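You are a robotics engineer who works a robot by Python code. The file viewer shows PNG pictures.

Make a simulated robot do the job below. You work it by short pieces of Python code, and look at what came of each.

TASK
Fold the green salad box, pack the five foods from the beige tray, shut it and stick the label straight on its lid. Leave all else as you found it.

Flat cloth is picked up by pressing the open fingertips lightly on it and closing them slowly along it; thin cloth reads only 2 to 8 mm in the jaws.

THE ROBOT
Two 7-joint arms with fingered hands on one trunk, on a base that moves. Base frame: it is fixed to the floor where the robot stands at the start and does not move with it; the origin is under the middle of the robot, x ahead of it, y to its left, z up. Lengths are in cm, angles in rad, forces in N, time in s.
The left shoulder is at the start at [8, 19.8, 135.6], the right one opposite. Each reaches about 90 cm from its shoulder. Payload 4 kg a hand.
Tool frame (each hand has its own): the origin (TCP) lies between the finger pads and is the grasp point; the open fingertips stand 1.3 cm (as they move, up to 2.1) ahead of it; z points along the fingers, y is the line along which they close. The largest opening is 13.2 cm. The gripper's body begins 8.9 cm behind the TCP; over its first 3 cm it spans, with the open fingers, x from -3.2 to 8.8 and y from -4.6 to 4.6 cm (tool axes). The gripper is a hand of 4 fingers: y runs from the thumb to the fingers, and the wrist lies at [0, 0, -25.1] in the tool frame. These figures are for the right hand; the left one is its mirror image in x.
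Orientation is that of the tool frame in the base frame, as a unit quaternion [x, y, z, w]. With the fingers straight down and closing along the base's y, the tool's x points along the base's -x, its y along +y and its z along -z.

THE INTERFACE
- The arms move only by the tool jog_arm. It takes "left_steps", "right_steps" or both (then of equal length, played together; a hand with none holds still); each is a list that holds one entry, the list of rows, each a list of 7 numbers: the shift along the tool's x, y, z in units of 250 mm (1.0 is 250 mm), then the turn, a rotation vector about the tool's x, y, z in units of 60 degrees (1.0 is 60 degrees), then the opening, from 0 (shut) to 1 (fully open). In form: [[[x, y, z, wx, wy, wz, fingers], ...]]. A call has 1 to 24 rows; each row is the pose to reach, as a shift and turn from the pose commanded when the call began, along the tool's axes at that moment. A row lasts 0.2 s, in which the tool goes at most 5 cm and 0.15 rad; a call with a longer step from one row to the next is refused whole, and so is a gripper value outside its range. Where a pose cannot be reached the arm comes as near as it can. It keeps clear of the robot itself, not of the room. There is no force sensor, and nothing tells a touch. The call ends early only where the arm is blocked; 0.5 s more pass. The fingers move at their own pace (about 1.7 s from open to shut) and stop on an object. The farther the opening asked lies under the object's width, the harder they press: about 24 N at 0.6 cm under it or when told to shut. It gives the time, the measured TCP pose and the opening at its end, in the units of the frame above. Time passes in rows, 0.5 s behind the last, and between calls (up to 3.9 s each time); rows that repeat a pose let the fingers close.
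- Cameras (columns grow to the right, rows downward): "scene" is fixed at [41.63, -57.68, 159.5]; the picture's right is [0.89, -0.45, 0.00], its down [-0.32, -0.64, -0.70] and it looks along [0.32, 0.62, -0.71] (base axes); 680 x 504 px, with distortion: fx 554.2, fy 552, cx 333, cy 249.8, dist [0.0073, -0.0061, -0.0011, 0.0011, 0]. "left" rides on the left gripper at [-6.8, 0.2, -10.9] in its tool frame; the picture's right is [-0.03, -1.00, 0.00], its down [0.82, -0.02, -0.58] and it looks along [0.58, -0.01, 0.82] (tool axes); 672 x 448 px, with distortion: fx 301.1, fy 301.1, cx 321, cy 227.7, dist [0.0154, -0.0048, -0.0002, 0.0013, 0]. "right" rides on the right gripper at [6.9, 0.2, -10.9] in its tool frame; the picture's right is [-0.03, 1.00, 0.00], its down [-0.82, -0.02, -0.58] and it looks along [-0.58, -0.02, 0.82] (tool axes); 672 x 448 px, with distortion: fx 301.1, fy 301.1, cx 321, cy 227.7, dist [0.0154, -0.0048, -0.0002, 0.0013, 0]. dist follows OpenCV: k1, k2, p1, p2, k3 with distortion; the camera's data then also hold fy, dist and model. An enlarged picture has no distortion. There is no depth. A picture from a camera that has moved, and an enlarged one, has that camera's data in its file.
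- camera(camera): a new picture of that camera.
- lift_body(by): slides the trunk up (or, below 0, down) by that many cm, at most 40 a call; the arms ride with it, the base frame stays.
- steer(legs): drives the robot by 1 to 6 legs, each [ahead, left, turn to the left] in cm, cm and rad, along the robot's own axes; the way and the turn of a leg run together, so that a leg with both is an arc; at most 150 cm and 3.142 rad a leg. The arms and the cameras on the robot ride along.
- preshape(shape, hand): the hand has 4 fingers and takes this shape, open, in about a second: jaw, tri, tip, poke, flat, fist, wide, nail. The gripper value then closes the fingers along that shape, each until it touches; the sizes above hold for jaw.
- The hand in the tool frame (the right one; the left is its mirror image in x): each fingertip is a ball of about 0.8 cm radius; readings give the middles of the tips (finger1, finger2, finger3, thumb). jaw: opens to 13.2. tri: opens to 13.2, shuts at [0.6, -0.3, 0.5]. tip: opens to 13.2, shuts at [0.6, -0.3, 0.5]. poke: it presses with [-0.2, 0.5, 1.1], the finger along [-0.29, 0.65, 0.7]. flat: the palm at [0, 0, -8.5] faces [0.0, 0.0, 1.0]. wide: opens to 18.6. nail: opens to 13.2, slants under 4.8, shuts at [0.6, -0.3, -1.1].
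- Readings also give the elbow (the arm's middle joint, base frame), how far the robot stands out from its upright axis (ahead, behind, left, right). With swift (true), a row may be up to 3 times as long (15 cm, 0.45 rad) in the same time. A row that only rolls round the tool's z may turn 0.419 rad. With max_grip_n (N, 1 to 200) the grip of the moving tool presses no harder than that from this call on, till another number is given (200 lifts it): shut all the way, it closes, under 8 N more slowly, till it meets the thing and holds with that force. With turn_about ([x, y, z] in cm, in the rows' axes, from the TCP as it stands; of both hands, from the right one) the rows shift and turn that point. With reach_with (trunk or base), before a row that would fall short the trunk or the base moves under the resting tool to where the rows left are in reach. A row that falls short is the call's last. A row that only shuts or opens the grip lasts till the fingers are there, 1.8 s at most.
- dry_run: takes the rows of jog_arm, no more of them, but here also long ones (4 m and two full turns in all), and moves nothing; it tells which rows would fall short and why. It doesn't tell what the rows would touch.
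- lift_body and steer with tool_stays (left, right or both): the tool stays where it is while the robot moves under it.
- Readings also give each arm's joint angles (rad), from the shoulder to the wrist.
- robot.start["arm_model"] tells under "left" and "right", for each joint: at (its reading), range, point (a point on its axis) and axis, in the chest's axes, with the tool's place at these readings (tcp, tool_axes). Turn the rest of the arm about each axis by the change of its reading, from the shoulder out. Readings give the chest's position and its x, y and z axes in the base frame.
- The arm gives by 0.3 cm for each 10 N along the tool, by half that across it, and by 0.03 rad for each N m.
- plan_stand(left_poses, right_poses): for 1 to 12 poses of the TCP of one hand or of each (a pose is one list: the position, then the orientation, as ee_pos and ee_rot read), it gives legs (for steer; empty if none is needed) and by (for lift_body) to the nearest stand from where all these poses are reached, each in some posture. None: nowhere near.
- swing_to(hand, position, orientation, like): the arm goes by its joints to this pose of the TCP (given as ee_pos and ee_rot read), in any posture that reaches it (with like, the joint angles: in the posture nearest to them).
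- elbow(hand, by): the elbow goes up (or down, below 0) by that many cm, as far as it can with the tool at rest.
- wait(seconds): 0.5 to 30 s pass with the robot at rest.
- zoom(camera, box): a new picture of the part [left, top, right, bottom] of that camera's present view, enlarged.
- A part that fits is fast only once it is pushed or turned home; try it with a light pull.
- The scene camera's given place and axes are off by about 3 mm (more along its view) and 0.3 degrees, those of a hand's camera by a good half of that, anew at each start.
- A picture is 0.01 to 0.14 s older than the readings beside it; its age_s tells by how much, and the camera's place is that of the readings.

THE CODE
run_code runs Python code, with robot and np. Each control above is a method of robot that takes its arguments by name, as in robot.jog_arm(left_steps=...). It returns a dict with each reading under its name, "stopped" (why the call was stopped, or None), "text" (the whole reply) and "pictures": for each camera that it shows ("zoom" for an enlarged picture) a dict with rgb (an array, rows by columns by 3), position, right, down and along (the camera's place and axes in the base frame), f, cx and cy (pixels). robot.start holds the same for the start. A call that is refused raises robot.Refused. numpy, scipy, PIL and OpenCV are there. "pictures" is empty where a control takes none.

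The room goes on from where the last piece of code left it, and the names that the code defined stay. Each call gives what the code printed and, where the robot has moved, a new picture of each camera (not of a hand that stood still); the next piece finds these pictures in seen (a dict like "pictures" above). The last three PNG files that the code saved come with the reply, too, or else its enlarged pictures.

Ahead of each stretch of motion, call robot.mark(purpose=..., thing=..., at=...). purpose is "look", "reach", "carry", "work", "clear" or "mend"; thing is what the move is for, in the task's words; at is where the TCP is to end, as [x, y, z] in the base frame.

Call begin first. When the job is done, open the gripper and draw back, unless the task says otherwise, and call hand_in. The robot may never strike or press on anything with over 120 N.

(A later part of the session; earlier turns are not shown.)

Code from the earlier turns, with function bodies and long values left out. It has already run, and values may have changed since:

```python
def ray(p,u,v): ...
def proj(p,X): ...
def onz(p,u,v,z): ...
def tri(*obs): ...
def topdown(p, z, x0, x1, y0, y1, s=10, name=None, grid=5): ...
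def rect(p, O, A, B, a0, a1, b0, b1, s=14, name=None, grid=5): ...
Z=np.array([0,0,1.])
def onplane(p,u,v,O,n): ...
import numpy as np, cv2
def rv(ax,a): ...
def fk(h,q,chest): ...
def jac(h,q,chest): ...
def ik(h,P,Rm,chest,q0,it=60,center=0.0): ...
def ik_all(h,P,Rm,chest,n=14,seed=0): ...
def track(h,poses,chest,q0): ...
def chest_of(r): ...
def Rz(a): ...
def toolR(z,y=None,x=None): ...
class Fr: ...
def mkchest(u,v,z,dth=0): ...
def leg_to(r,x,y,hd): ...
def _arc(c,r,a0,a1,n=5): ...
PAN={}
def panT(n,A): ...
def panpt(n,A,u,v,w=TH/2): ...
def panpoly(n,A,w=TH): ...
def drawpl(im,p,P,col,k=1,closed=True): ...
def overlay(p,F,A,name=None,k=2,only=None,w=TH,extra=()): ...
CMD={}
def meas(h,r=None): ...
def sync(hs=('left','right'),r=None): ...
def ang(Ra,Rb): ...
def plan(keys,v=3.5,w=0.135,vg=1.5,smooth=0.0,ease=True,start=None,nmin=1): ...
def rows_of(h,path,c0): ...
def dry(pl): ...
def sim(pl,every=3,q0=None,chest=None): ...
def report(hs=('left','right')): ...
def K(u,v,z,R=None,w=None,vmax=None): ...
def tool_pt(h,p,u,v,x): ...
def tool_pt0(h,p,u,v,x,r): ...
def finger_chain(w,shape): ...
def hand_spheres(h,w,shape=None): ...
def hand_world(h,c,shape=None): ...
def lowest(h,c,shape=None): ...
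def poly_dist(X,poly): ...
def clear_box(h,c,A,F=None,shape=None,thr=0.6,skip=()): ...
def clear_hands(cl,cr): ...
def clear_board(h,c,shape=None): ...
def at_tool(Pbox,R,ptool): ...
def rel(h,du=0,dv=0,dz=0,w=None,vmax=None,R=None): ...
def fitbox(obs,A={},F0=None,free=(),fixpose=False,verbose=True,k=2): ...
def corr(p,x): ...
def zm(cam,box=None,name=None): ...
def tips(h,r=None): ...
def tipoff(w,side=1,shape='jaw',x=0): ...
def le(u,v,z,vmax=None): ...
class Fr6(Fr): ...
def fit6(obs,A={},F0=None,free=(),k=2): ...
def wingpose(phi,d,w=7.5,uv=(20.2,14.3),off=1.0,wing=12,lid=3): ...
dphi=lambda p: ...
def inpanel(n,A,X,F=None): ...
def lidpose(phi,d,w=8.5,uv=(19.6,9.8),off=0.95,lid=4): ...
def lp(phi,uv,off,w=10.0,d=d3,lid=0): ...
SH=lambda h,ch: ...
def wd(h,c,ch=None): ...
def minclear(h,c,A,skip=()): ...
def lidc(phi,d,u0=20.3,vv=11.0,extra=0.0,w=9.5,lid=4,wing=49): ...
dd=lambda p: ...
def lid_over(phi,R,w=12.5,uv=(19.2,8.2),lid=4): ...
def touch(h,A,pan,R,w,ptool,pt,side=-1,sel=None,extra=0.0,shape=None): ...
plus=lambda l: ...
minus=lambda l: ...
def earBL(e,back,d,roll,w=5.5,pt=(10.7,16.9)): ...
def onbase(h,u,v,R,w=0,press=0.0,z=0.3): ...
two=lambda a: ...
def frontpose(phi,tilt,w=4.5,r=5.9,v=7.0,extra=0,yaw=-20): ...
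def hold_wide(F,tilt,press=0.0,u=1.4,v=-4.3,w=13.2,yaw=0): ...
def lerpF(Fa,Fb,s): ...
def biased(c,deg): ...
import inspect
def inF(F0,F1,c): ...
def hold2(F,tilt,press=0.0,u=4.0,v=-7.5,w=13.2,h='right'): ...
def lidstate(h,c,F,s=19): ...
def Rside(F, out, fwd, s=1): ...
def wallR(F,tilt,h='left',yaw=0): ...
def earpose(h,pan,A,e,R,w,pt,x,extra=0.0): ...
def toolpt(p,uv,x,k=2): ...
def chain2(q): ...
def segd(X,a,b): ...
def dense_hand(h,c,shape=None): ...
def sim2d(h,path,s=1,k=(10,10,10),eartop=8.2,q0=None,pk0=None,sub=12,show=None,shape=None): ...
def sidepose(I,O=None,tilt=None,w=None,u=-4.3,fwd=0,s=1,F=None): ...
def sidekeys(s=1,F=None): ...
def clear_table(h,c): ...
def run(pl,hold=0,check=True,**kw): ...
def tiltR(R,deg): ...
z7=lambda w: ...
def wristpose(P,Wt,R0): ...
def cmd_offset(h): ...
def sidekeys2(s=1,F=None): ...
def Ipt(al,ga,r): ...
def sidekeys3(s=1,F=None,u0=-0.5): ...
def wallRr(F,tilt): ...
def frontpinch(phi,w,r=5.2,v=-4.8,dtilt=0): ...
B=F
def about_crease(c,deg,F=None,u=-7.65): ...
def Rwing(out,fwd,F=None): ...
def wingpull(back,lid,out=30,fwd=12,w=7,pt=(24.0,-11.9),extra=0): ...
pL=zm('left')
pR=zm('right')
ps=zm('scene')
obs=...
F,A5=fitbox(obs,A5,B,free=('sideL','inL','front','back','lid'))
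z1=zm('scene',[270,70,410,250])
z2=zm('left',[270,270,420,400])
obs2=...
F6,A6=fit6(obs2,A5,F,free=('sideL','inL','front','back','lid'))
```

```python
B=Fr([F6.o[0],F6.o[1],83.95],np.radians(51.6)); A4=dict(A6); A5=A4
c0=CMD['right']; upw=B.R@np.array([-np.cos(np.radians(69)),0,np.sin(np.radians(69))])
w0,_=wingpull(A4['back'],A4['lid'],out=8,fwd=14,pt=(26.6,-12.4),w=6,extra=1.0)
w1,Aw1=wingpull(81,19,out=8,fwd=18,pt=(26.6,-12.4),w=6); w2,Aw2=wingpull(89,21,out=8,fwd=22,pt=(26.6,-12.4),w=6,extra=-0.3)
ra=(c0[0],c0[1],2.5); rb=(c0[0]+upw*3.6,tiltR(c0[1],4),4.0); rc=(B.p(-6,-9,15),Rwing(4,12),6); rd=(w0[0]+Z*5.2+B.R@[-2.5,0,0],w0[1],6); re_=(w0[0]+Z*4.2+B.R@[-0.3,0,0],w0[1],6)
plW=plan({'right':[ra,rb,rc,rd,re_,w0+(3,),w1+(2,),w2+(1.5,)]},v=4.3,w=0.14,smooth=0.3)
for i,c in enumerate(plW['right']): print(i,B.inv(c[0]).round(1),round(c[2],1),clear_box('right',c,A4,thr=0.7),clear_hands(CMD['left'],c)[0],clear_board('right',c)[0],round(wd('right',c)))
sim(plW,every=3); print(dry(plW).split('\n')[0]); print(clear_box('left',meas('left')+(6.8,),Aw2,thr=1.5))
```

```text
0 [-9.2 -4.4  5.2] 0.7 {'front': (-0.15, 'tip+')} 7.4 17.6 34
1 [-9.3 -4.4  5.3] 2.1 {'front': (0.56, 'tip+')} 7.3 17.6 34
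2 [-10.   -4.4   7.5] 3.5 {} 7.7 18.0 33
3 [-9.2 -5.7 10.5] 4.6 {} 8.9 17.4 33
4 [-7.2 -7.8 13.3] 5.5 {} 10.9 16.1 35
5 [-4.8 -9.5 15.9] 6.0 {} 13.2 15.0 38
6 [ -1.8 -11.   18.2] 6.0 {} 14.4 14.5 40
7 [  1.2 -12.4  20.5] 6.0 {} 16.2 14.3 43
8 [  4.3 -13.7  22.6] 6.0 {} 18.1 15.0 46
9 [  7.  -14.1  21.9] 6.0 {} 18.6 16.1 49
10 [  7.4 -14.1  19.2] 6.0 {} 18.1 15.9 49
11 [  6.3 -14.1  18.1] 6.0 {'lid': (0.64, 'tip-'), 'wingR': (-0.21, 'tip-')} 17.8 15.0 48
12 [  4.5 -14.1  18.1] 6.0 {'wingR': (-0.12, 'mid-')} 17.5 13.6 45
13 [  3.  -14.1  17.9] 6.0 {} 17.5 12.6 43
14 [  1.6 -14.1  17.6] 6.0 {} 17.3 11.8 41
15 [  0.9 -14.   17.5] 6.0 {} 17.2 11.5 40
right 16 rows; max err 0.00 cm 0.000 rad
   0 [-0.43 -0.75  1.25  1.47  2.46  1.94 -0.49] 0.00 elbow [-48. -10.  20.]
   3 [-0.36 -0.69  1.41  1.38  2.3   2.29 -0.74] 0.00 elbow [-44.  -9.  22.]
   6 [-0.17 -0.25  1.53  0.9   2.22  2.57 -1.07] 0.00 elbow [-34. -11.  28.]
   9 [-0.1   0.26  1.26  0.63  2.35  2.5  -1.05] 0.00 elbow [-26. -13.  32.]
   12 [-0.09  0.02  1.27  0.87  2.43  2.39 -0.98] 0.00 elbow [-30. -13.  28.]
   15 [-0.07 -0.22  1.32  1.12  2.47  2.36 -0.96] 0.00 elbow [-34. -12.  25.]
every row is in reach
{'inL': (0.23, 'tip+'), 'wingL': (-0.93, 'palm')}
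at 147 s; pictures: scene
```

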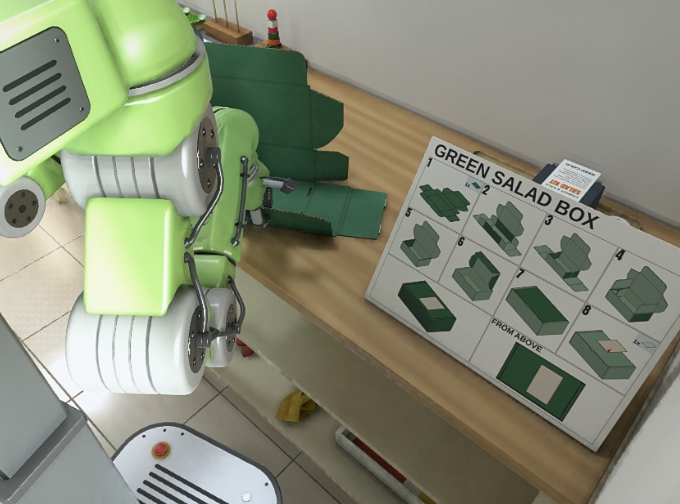

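```python
robot.mark(purpose='work',thing='back wall of the green salad box',at=w2[0].tolist())
r=run(plW)
ps=zm('scene'); pL=zm('left'); overlay(ps,B,Aw2,'s.png'); overlay(pL,B,Aw2,'l.png',w=0)
```

```text
left box [-2.01 10.03  8.54] meas-cmd [-0.13 -0.26  0.42] rot [-0.68 -0.23  0.09] w 6.8 q [ 0.06 -0.54  1.23  1.32  1.31 -2.31 -0.32]
right box [  0.89 -14.04  17.43] meas-cmd [-0.02  0.01 -0.06] rot [ 0.12 -0.06  0.07] w 6.04 q [-0.07 -0.24  1.31  1.14  2.48  2.35 -0.95]
t 150.3 chest [27.21, -1.11, 130.08] stopped None
at 151 s; pictures: scene, right, s.png, l.png
```

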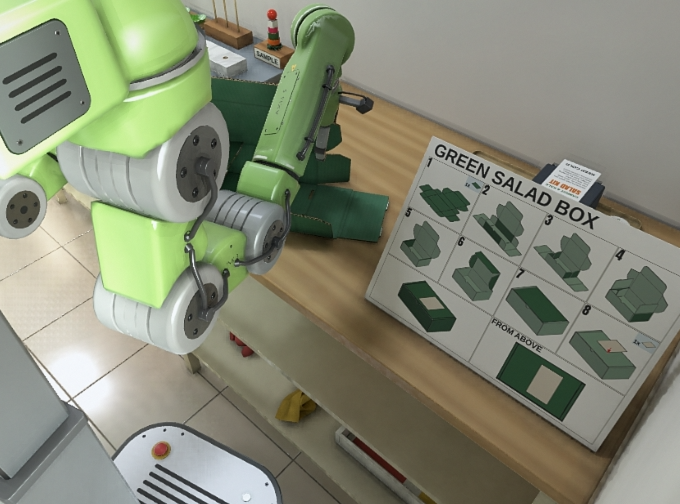

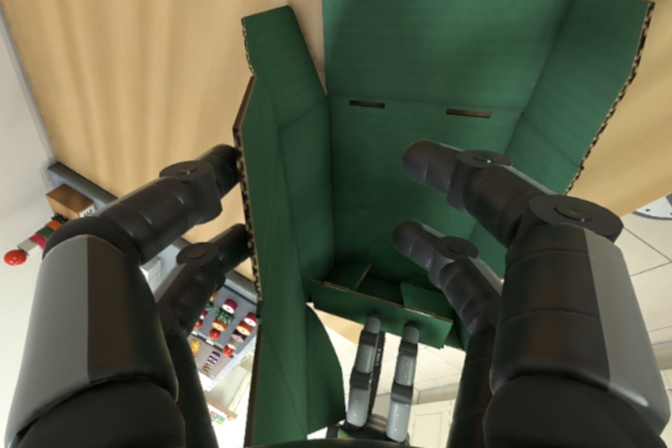

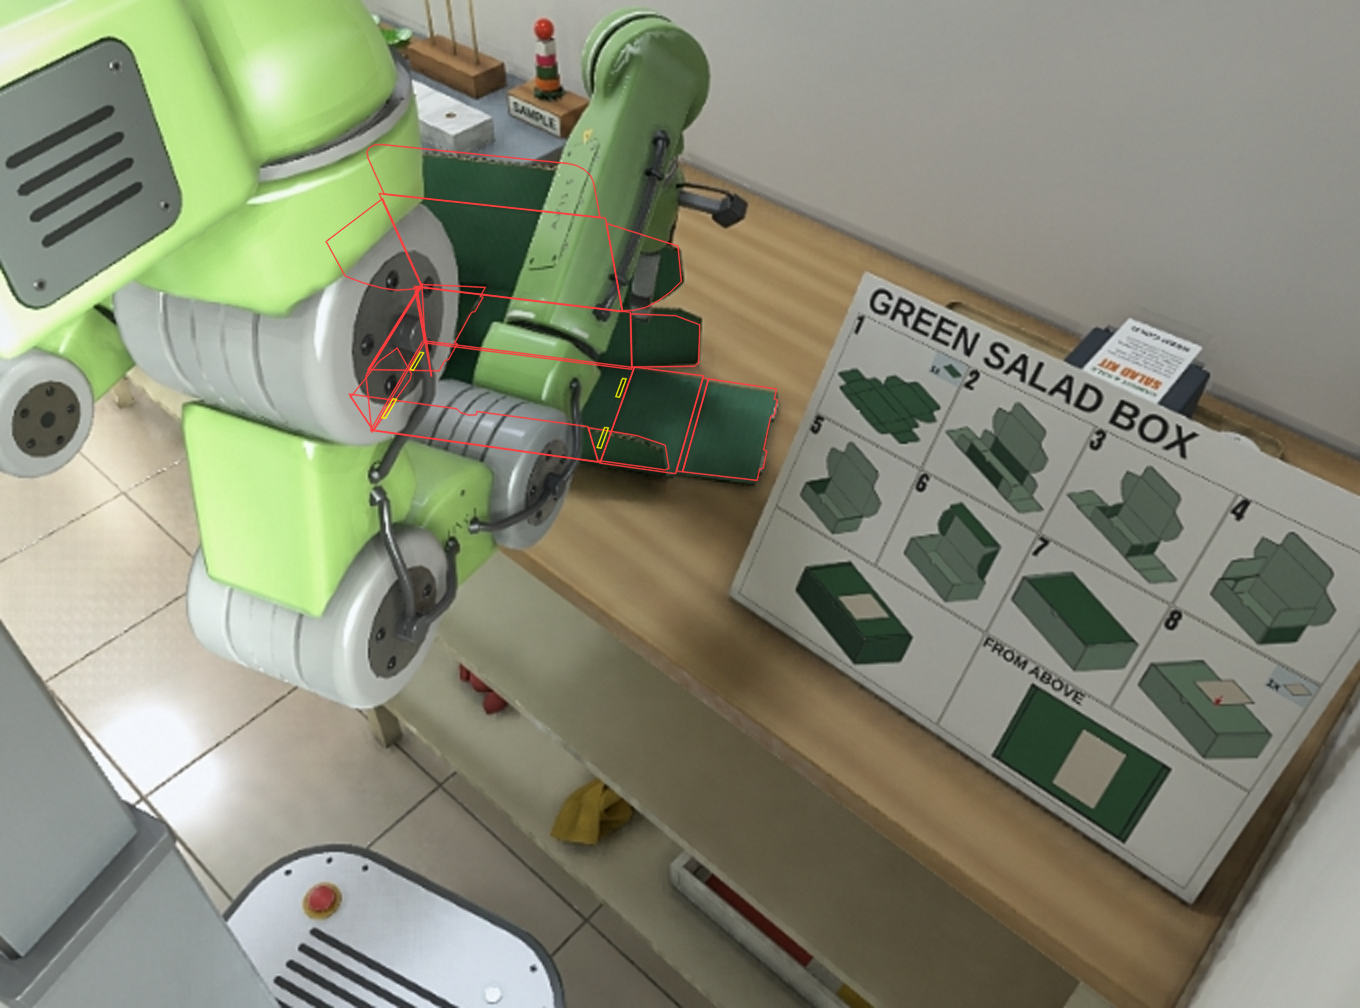

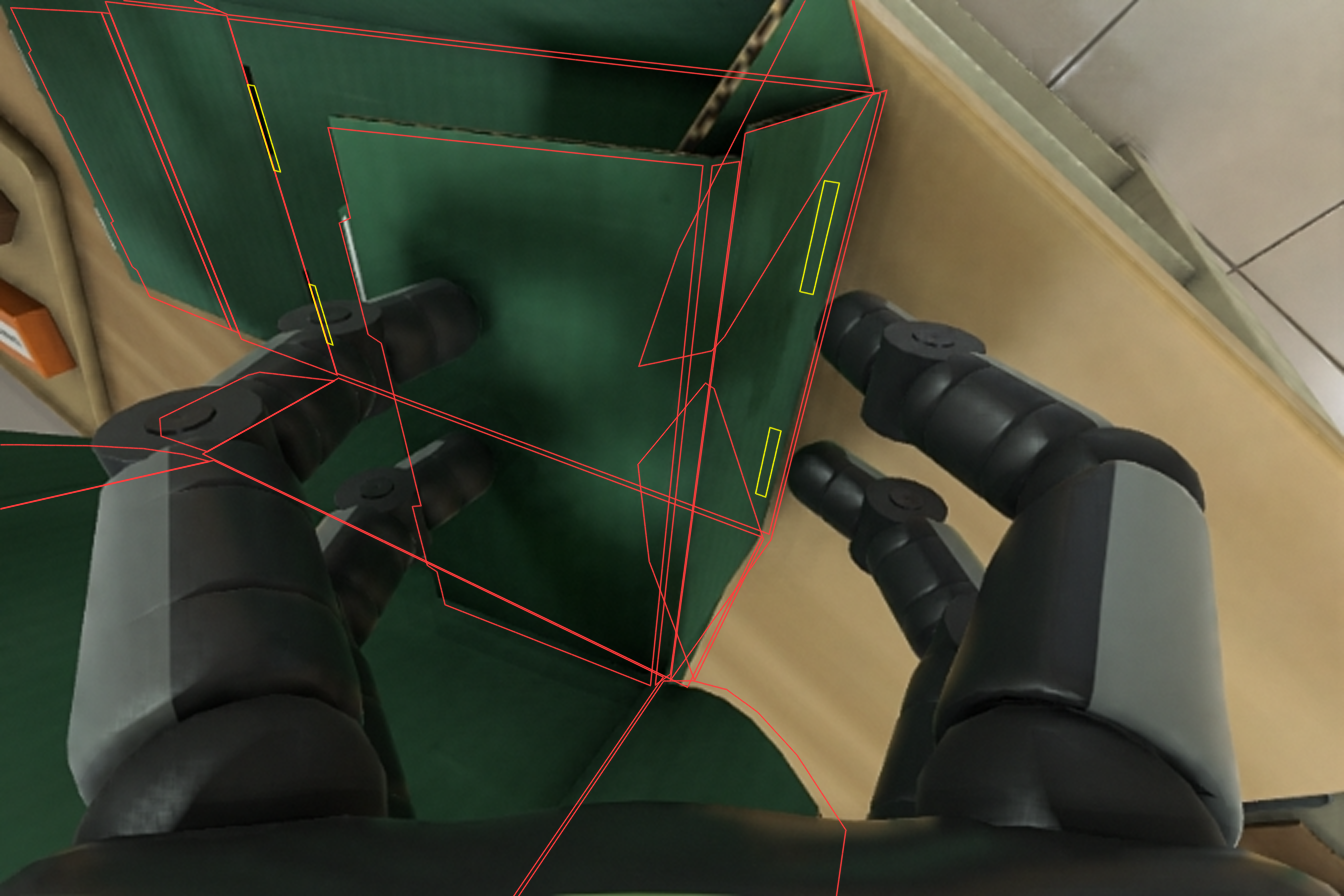

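```python
c0=CMD['right']
ra=(c0[0]+B.R@[1.6,0,0.8],c0[1],6.5); rb=(c0[0]+B.R@[1.2,-0.3,4.6],c0[1],6); rc=(B.p(-5.0,-12,19.5),Rwing(6,18),5); r4=frontpinch(69,4.8,r=8.9,dtilt=-6,v=-4.0)
pl=plan({'right':[ra+(2,),rb,rc,r4]},v=4.3,w=0.14,smooth=0.25)
Ar=dict(A4,back=83,lid=20)
for i,c in enumerate(pl['right']): print(i,B.inv(c[0]).round(1),clear_box('right',c,Ar,thr=0.7),round(wd('right',c)))
robot.mark(purpose='reach',thing='front wall of the green salad box',at=r4[0].tolist())
r=run(pl)
pR=zm('right'); pL=zm('left'); z1=zm('scene',[270,70,410,250]); z2=zm('left',[270,270,420,400]); overlay(z1,B,Ar,'z1.png'); overlay(pR,B,Ar,'r.png'); overlay(z2,B,Ar,'z2.png',w=0)
```

```text
0 [  1.7 -14.1  17.9] {'lid': (0.5, 'tip-'), 'wingR': (-0.87, 'dist-')} 40
1 [  2.3 -14.2  20.1] {'wingR': (-0.17, 'tip-')} 41
2 [  0.5 -13.8  21.5] {'lid': (0.67, 'tip-')} 39
3 [ -2.8 -12.7  20.3] {} 37
4 [ -5.5 -11.2  18.5] {} 34
5 [-7.1 -9.2 15.8] {} 33
6 [-8.6 -7.1 13. ] {} 33
7 [-10.2  -5.   10.3] {} 33
8 [-11.   -4.    8.9] {} 33
left box [-1.94 10.2   8.57] meas-cmd [-0.06 -0.09  0.45] rot [-0.56 -0.23  0.31] w 6.83 q [ 0.06 -0.53  1.23  1.32  1.3  -2.3  -0.32]
right box [-10.92  -3.86   9.03] meas-cmd [0.05 0.14 0.09] rot [ 0.1  -0.4   0.26] w 4.83 q [-0.46 -0.67  1.25  1.52  2.23  2.33 -0.69]
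t 153.2 chest [27.17, -1.1, 130.07] stopped None
at 153 s; pictures: scene, right, z1.png, r.png, z2.png
```

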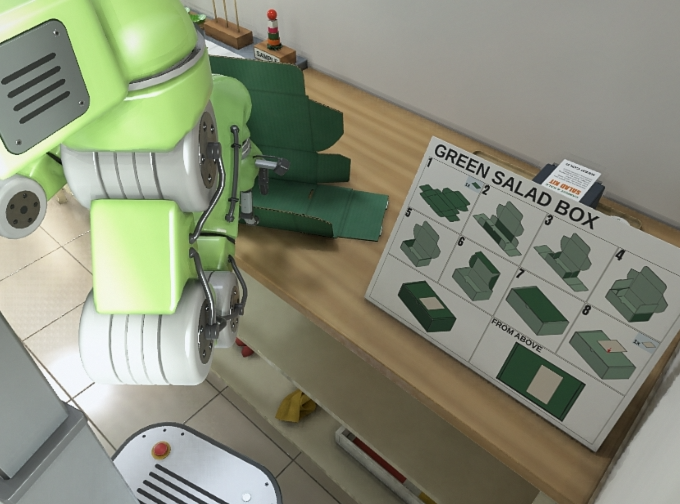

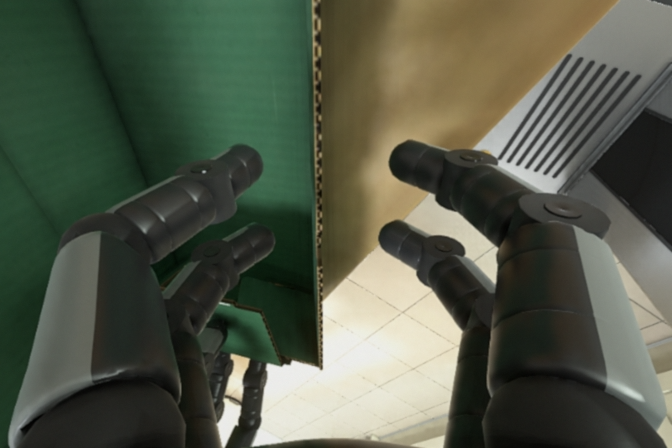

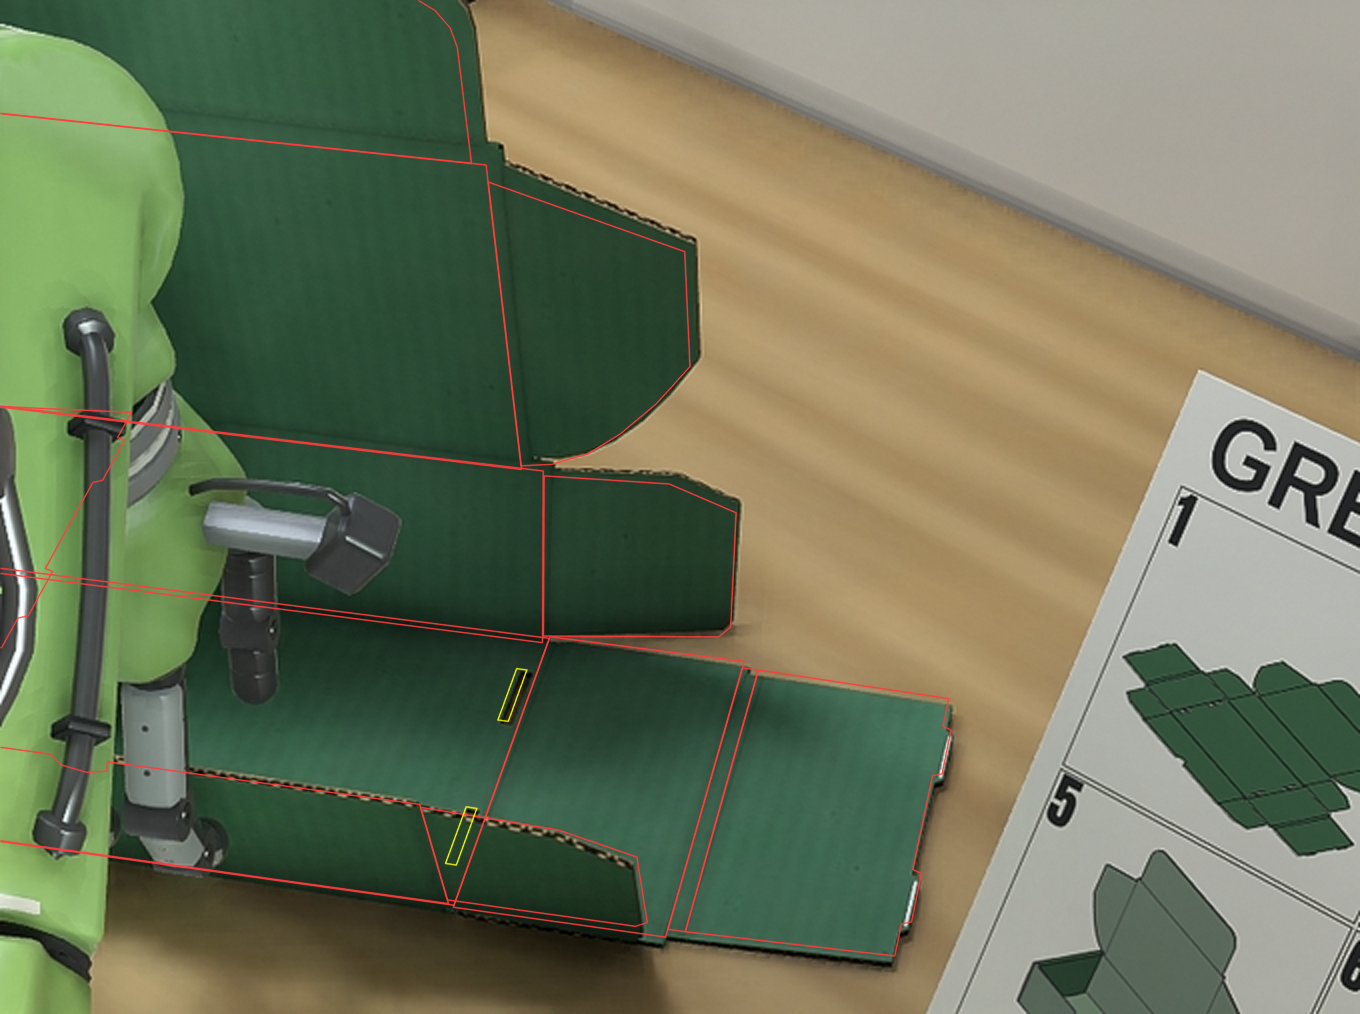

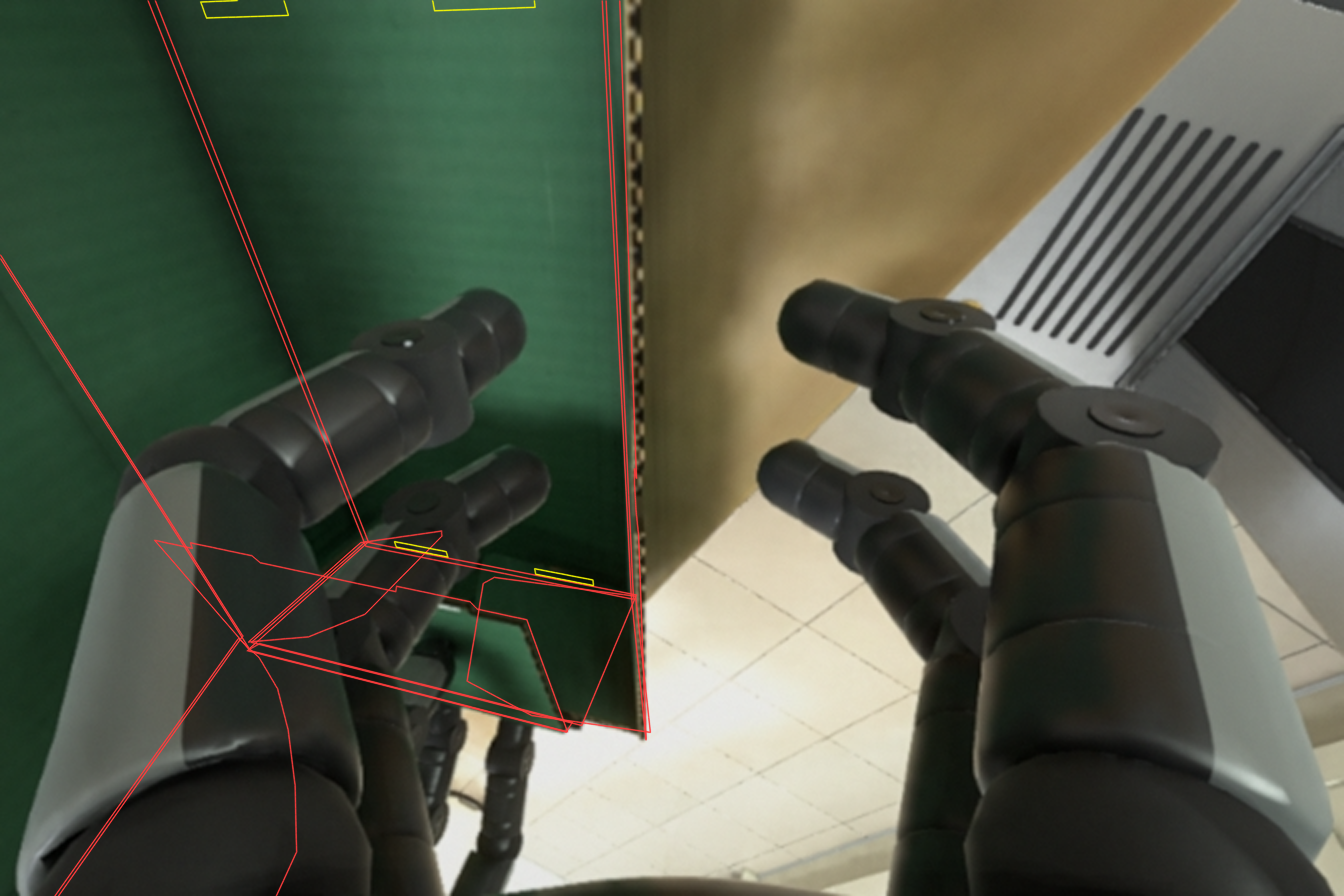

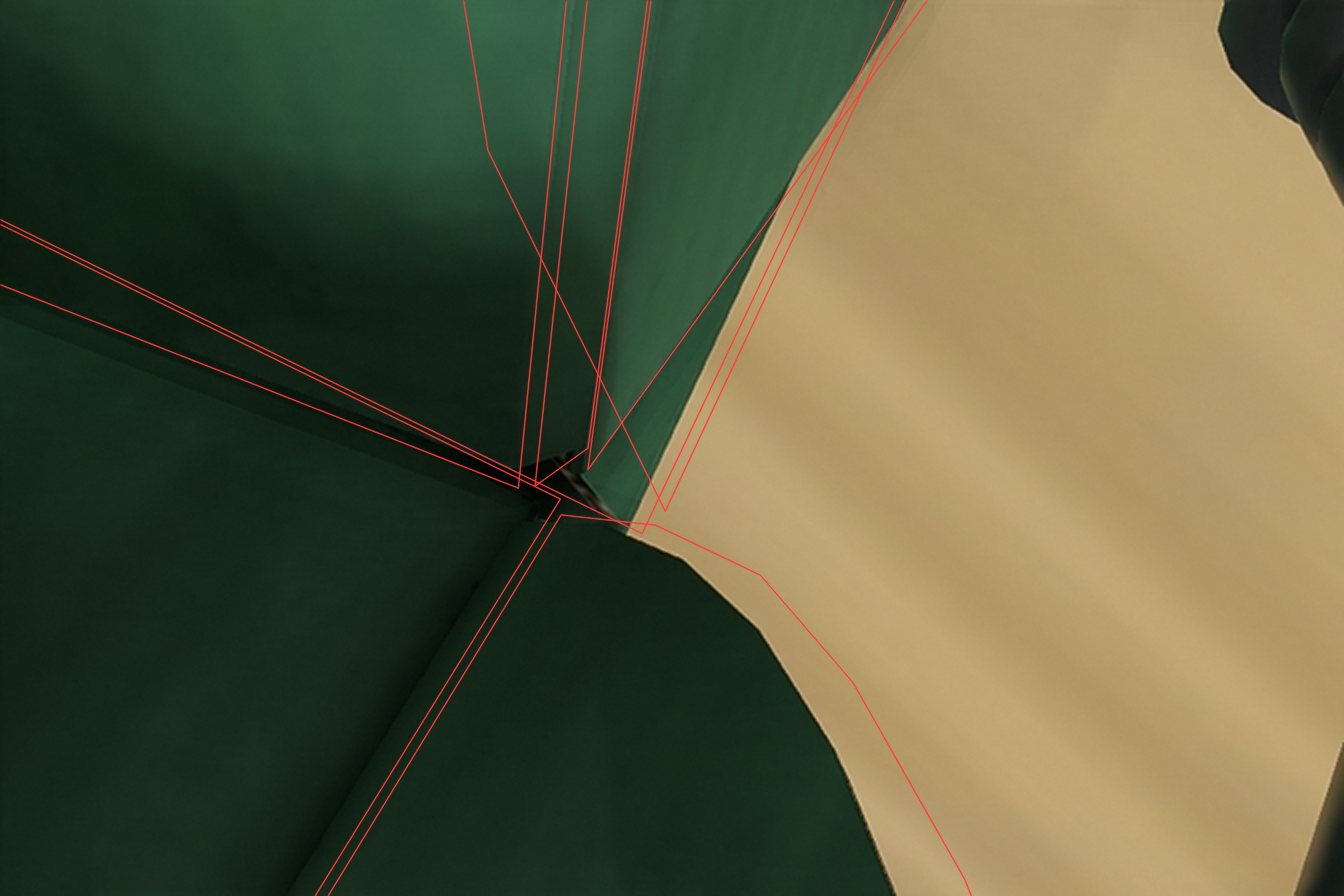

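```python
obs=[(z1,'wingR',(27.1,-17.6),(696,242)),(z1,'lid',(30.05,-11),(502,147)),(z1,'lid',(15.3,-11),(534,460)),(z1,'back',(15.1,-11.83),(553,467)),
   (z1,'inR',(7.1,-27.67),(951,707)),(z1,'inR',(-7.1,-27.67),(893,961)),(z1,'base',(5.6,-11.25),(520,671)),(z1,'sideR',(7.75,-19.7),(749,668)),(z1,'earFR',(-13.4,-19.05,0),(633,866)),
   (z2,'back',(15.1,11.83,0.15),(628,535)),(z2,'sideL',(7.75,19.7,0),(583,476)),(pR,'front',(-15.1,11.83,0.15),(643,737)),(pR,'inL',(-7.1,27.67,0),(524,622))]
F,A4=fitbox(obs,Ar,B,free=('sideL','inL','front','back','lid')); B=F
fa=A4['front']
cpn=frontpinch(fa,0.0,dtilt=-1,v=-4.2); r5=frontpinch(fa,3.0,dtilt=-1,v=-4.2)
la=sidepose(Ipt(96,64,4.9),(13.9,5.9),u=-2.2,fwd=2); lb=sidepose(Ipt(85,50,5.0),(15.4,5.8),u=-2.4,fwd=4)
rm=about_crease(cpn,(91-fa)/2); rb=about_crease(cpn,91-fa)
pl=plan({'left':[None,None,None,la+(1.5,),lb+(1.8,),None,None],'right':[r5+(2.5,),cpn,(None,None,0.0),None,None,rm+(0.8,),rb+(0.8,)]},v=2.5,w=0.09,smooth=0.2)
i0=[i for i,c in enumerate(pl['right']) if c[2]<1e-6][0]
for h in pl: pl[h]=pl[h][:i0+1]+[pl[h][i0]]+pl[h][i0+1:]
print(len(pl['left']),i0)
robot.mark(purpose='work',thing='front wall and left side wall of the green salad box',at=rb[0].tolist())
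r=run(pl)
A3=dict(A4,front=90,earFL=89,earBL=87,sideL=86,topL=12,inL=37)
pL=zm('left'); overlay(pL,B,A3,'l.png',w=0); pR=zm('right'); overlay(pR,B,A3,'r.png')
```

```text
pose [67.08 30.31 83.95] 50.84 deg in old frame [-0.02 -0.15  0.  ] {'sideL': np.float64(95.5), 'inL': np.float64(63.6), 'front': np.float64(70.3), 'back': np.float64(78.2), 'lid': np.float64(22.6)} res [0.11 0.1  0.14 0.03 0.1  0.09 0.04 0.06 0.06 0.2  0.03 0.05 0.06]
15 4
left box [-2.43 12.96  9.69] meas-cmd [0.   0.05 0.2 ] rot [ 0.02 -0.16  0.12] w 7.14 q [ 0.37 -0.59  1.16  1.32  1.69 -2.23 -0.61]
right box [-7.59 -4.19  5.76] meas-cmd [-0.05  0.01 -0.09] rot [ 0.03 -0.04  0.  ] w 0.21 q [-0.4  -0.32  1.29  0.96  2.11  2.57 -0.89]
t 157.5 chest [27.22, -1.07, 130.13] stopped None
at 158 s; pictures: scene, right, left, l.png, r.png
```

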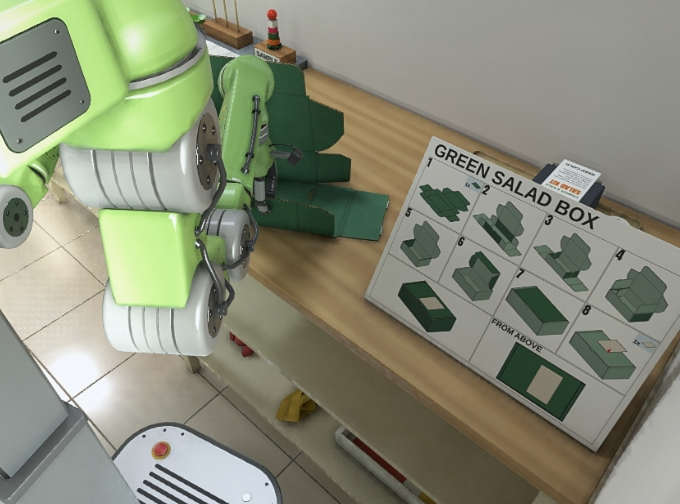

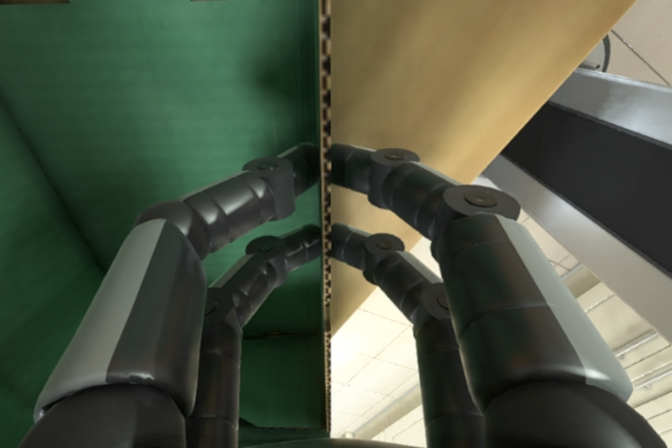

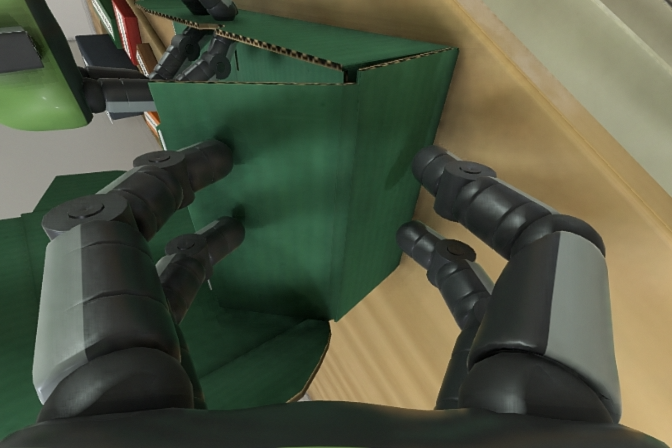

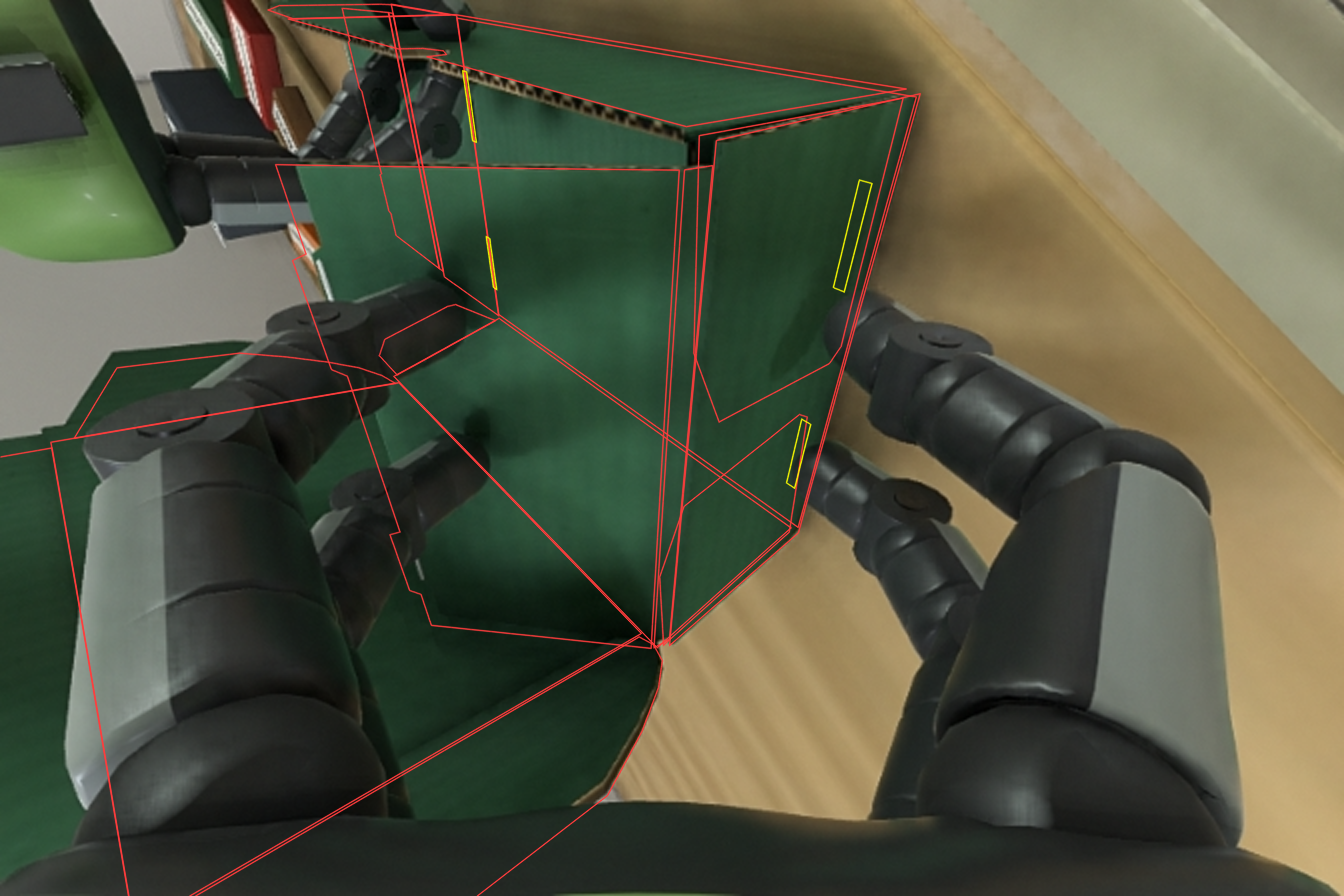

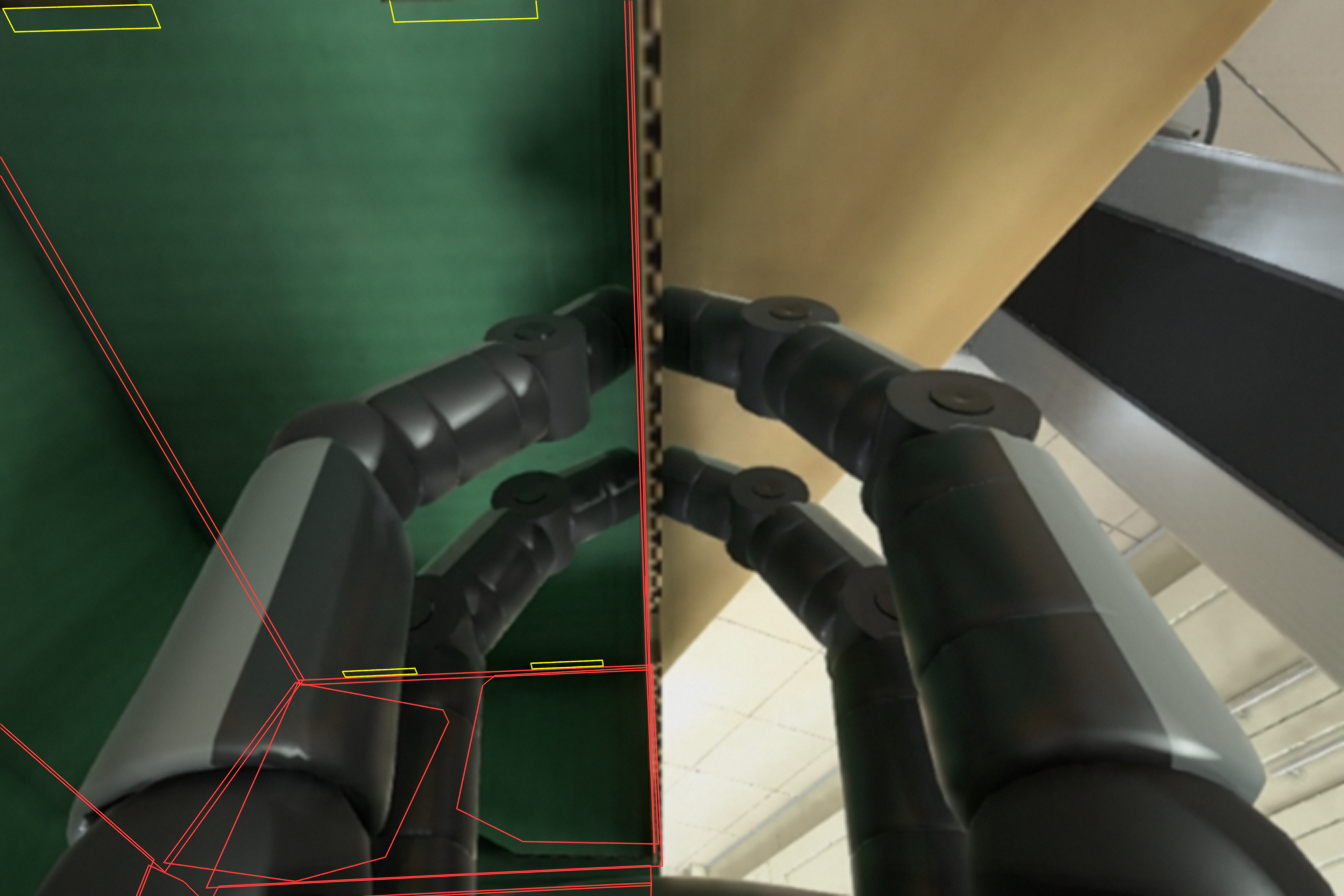

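```python
S=sidepose
ks=[S(Ipt(90,62,5.3),(13.6,5.6),u=-2.4,fwd=4),S(Ipt(91,78,5.4),(13.2,5.4),u=-2.4,fwd=4),S(Ipt(91,94,5.4),(13.15,5.1),u=-2.4,fwd=4),S(Ipt(90,110,5.3),(13.1,4.7),u=-2.4,fwd=4)]
pl=plan({'left':ks},v=1.6,w=0.1,vg=0.9,smooth=0.2)
print(len(pl['left']),[clear_hands(c,CMD['right'])[0] for c in pl['left']],clear_box('right',CMD['right'],dict(A3,sideL=90,topL=45,inL=50),thr=5,skip=[n for n in PAN if n!='inL']))
robot.mark(purpose='work',thing='left inner wall of the green salad box',at=S(Ipt(90,178,4.9),(13.05,2.9),u=-2.4)[0].tolist())
r=run(pl)
A3=dict(A3,sideL=90,topL=50,inL=60)
pL=zm('left'); overlay(pL,B,A3,'l.png',w=0); z1=zm('scene',[270,70,410,250]); overlay(z1,B,A3,'z1.png')
```

```text
7 [9.2, 7.9, 7.2, 6.8, 6.6, 6.4, 6.3] {}
left box [-2.4   9.89  6.6 ] meas-cmd [0.04 0.04 0.17] rot [ 0.1   0.11 -0.  ] w 5.03 q [-0.04 -0.53  1.2   1.32  1.15 -2.28 -0.34]
right box [-7.62 -4.2   5.74] meas-cmd [-0.07  0.   -0.11] rot [-0.04 -0.19  0.  ] w 0.2 q [-0.4  -0.32  1.29  0.96  2.11  2.57 -0.89]
t 159.5 chest [27.21, -1.07, 130.13] stopped None
at 159 s; pictures: scene, left, l.png, z1.png
```

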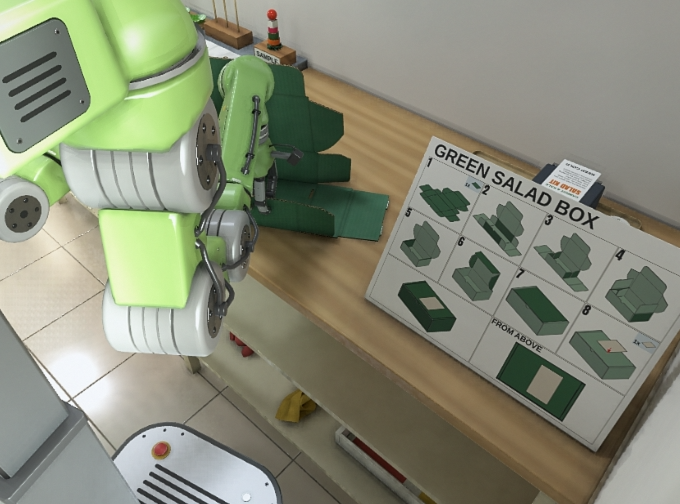

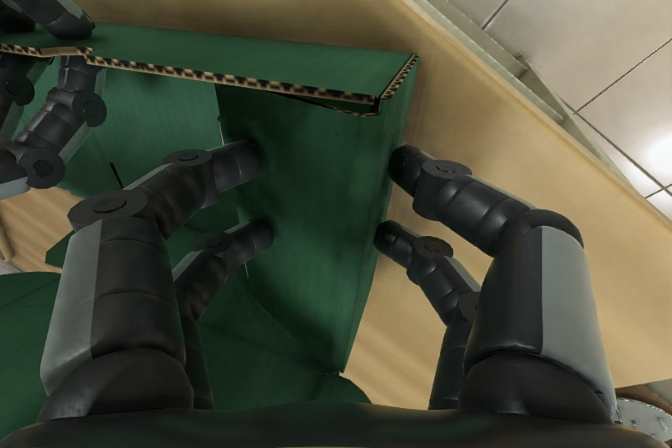

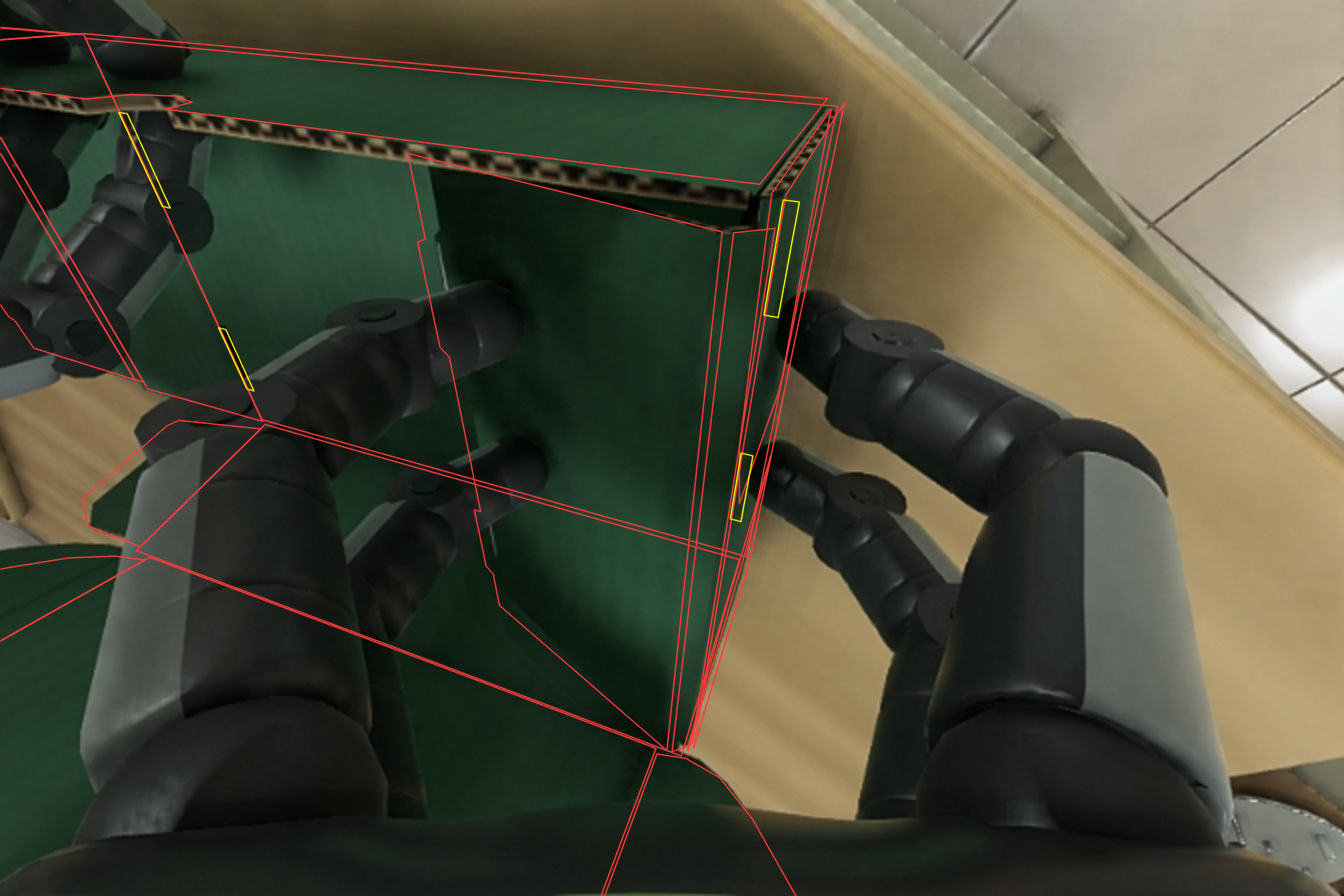

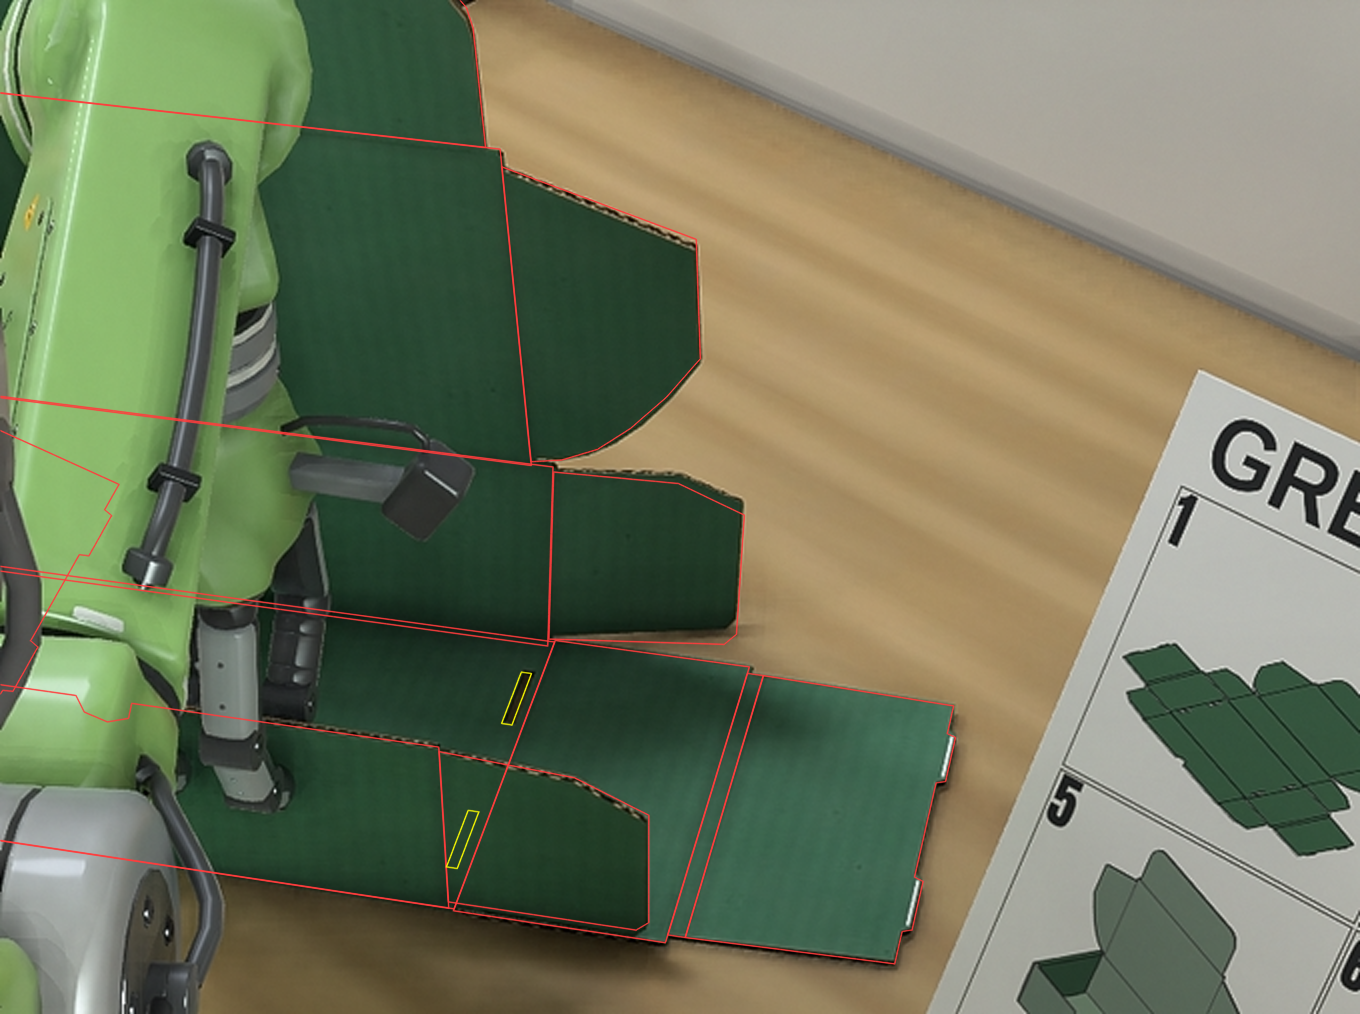

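```python
ks=[S(Ipt(90,127,5.2),(13.1,4.1),u=-2.3,fwd=4),S(Ipt(90,145,5.1),(13.1,3.4),u=-2.2,fwd=5),S(Ipt(90,160,5.0),(13.1,3.0),u=-2.1,fwd=6),S(Ipt(90,171,4.9),(13.05,2.9),u=-2.0,fwd=6)]
pl=plan({'left':ks},v=1.4,w=0.1,vg=0.8,smooth=0.2)
print(len(pl['left']),ks[-1][2])
r=run(pl)
A3=dict(A3,sideL=90,topL=80,inL=91)
pL=zm('left'); overlay(pL,B,A3,'l.png',w=0); zm('right',[200,290,380,440],'z1.png'); zm('left',[240,40,420,200],'z2.png')
```

```text
7 1.7114554444332364
left box [-2.11 10.72  4.54] meas-cmd [-0.06 -0.71  1.03] rot [-1.72 -0.38  0.09] w 4.48 q [-0.18 -0.47  1.17  1.28  0.9  -2.32 -0.27]
right box [-7.64 -4.17  5.83] meas-cmd [-0.1   0.03 -0.02] rot [ 0.26 -0.33  0.14] w 0.2 q [-0.4  -0.32  1.28  0.97  2.11  2.56 -0.89]
t 161.2 chest [27.13, -1.29, 130.05] stopped None
at 163 s; pictures: scene, left, l.png, z1.png, z2.png
```

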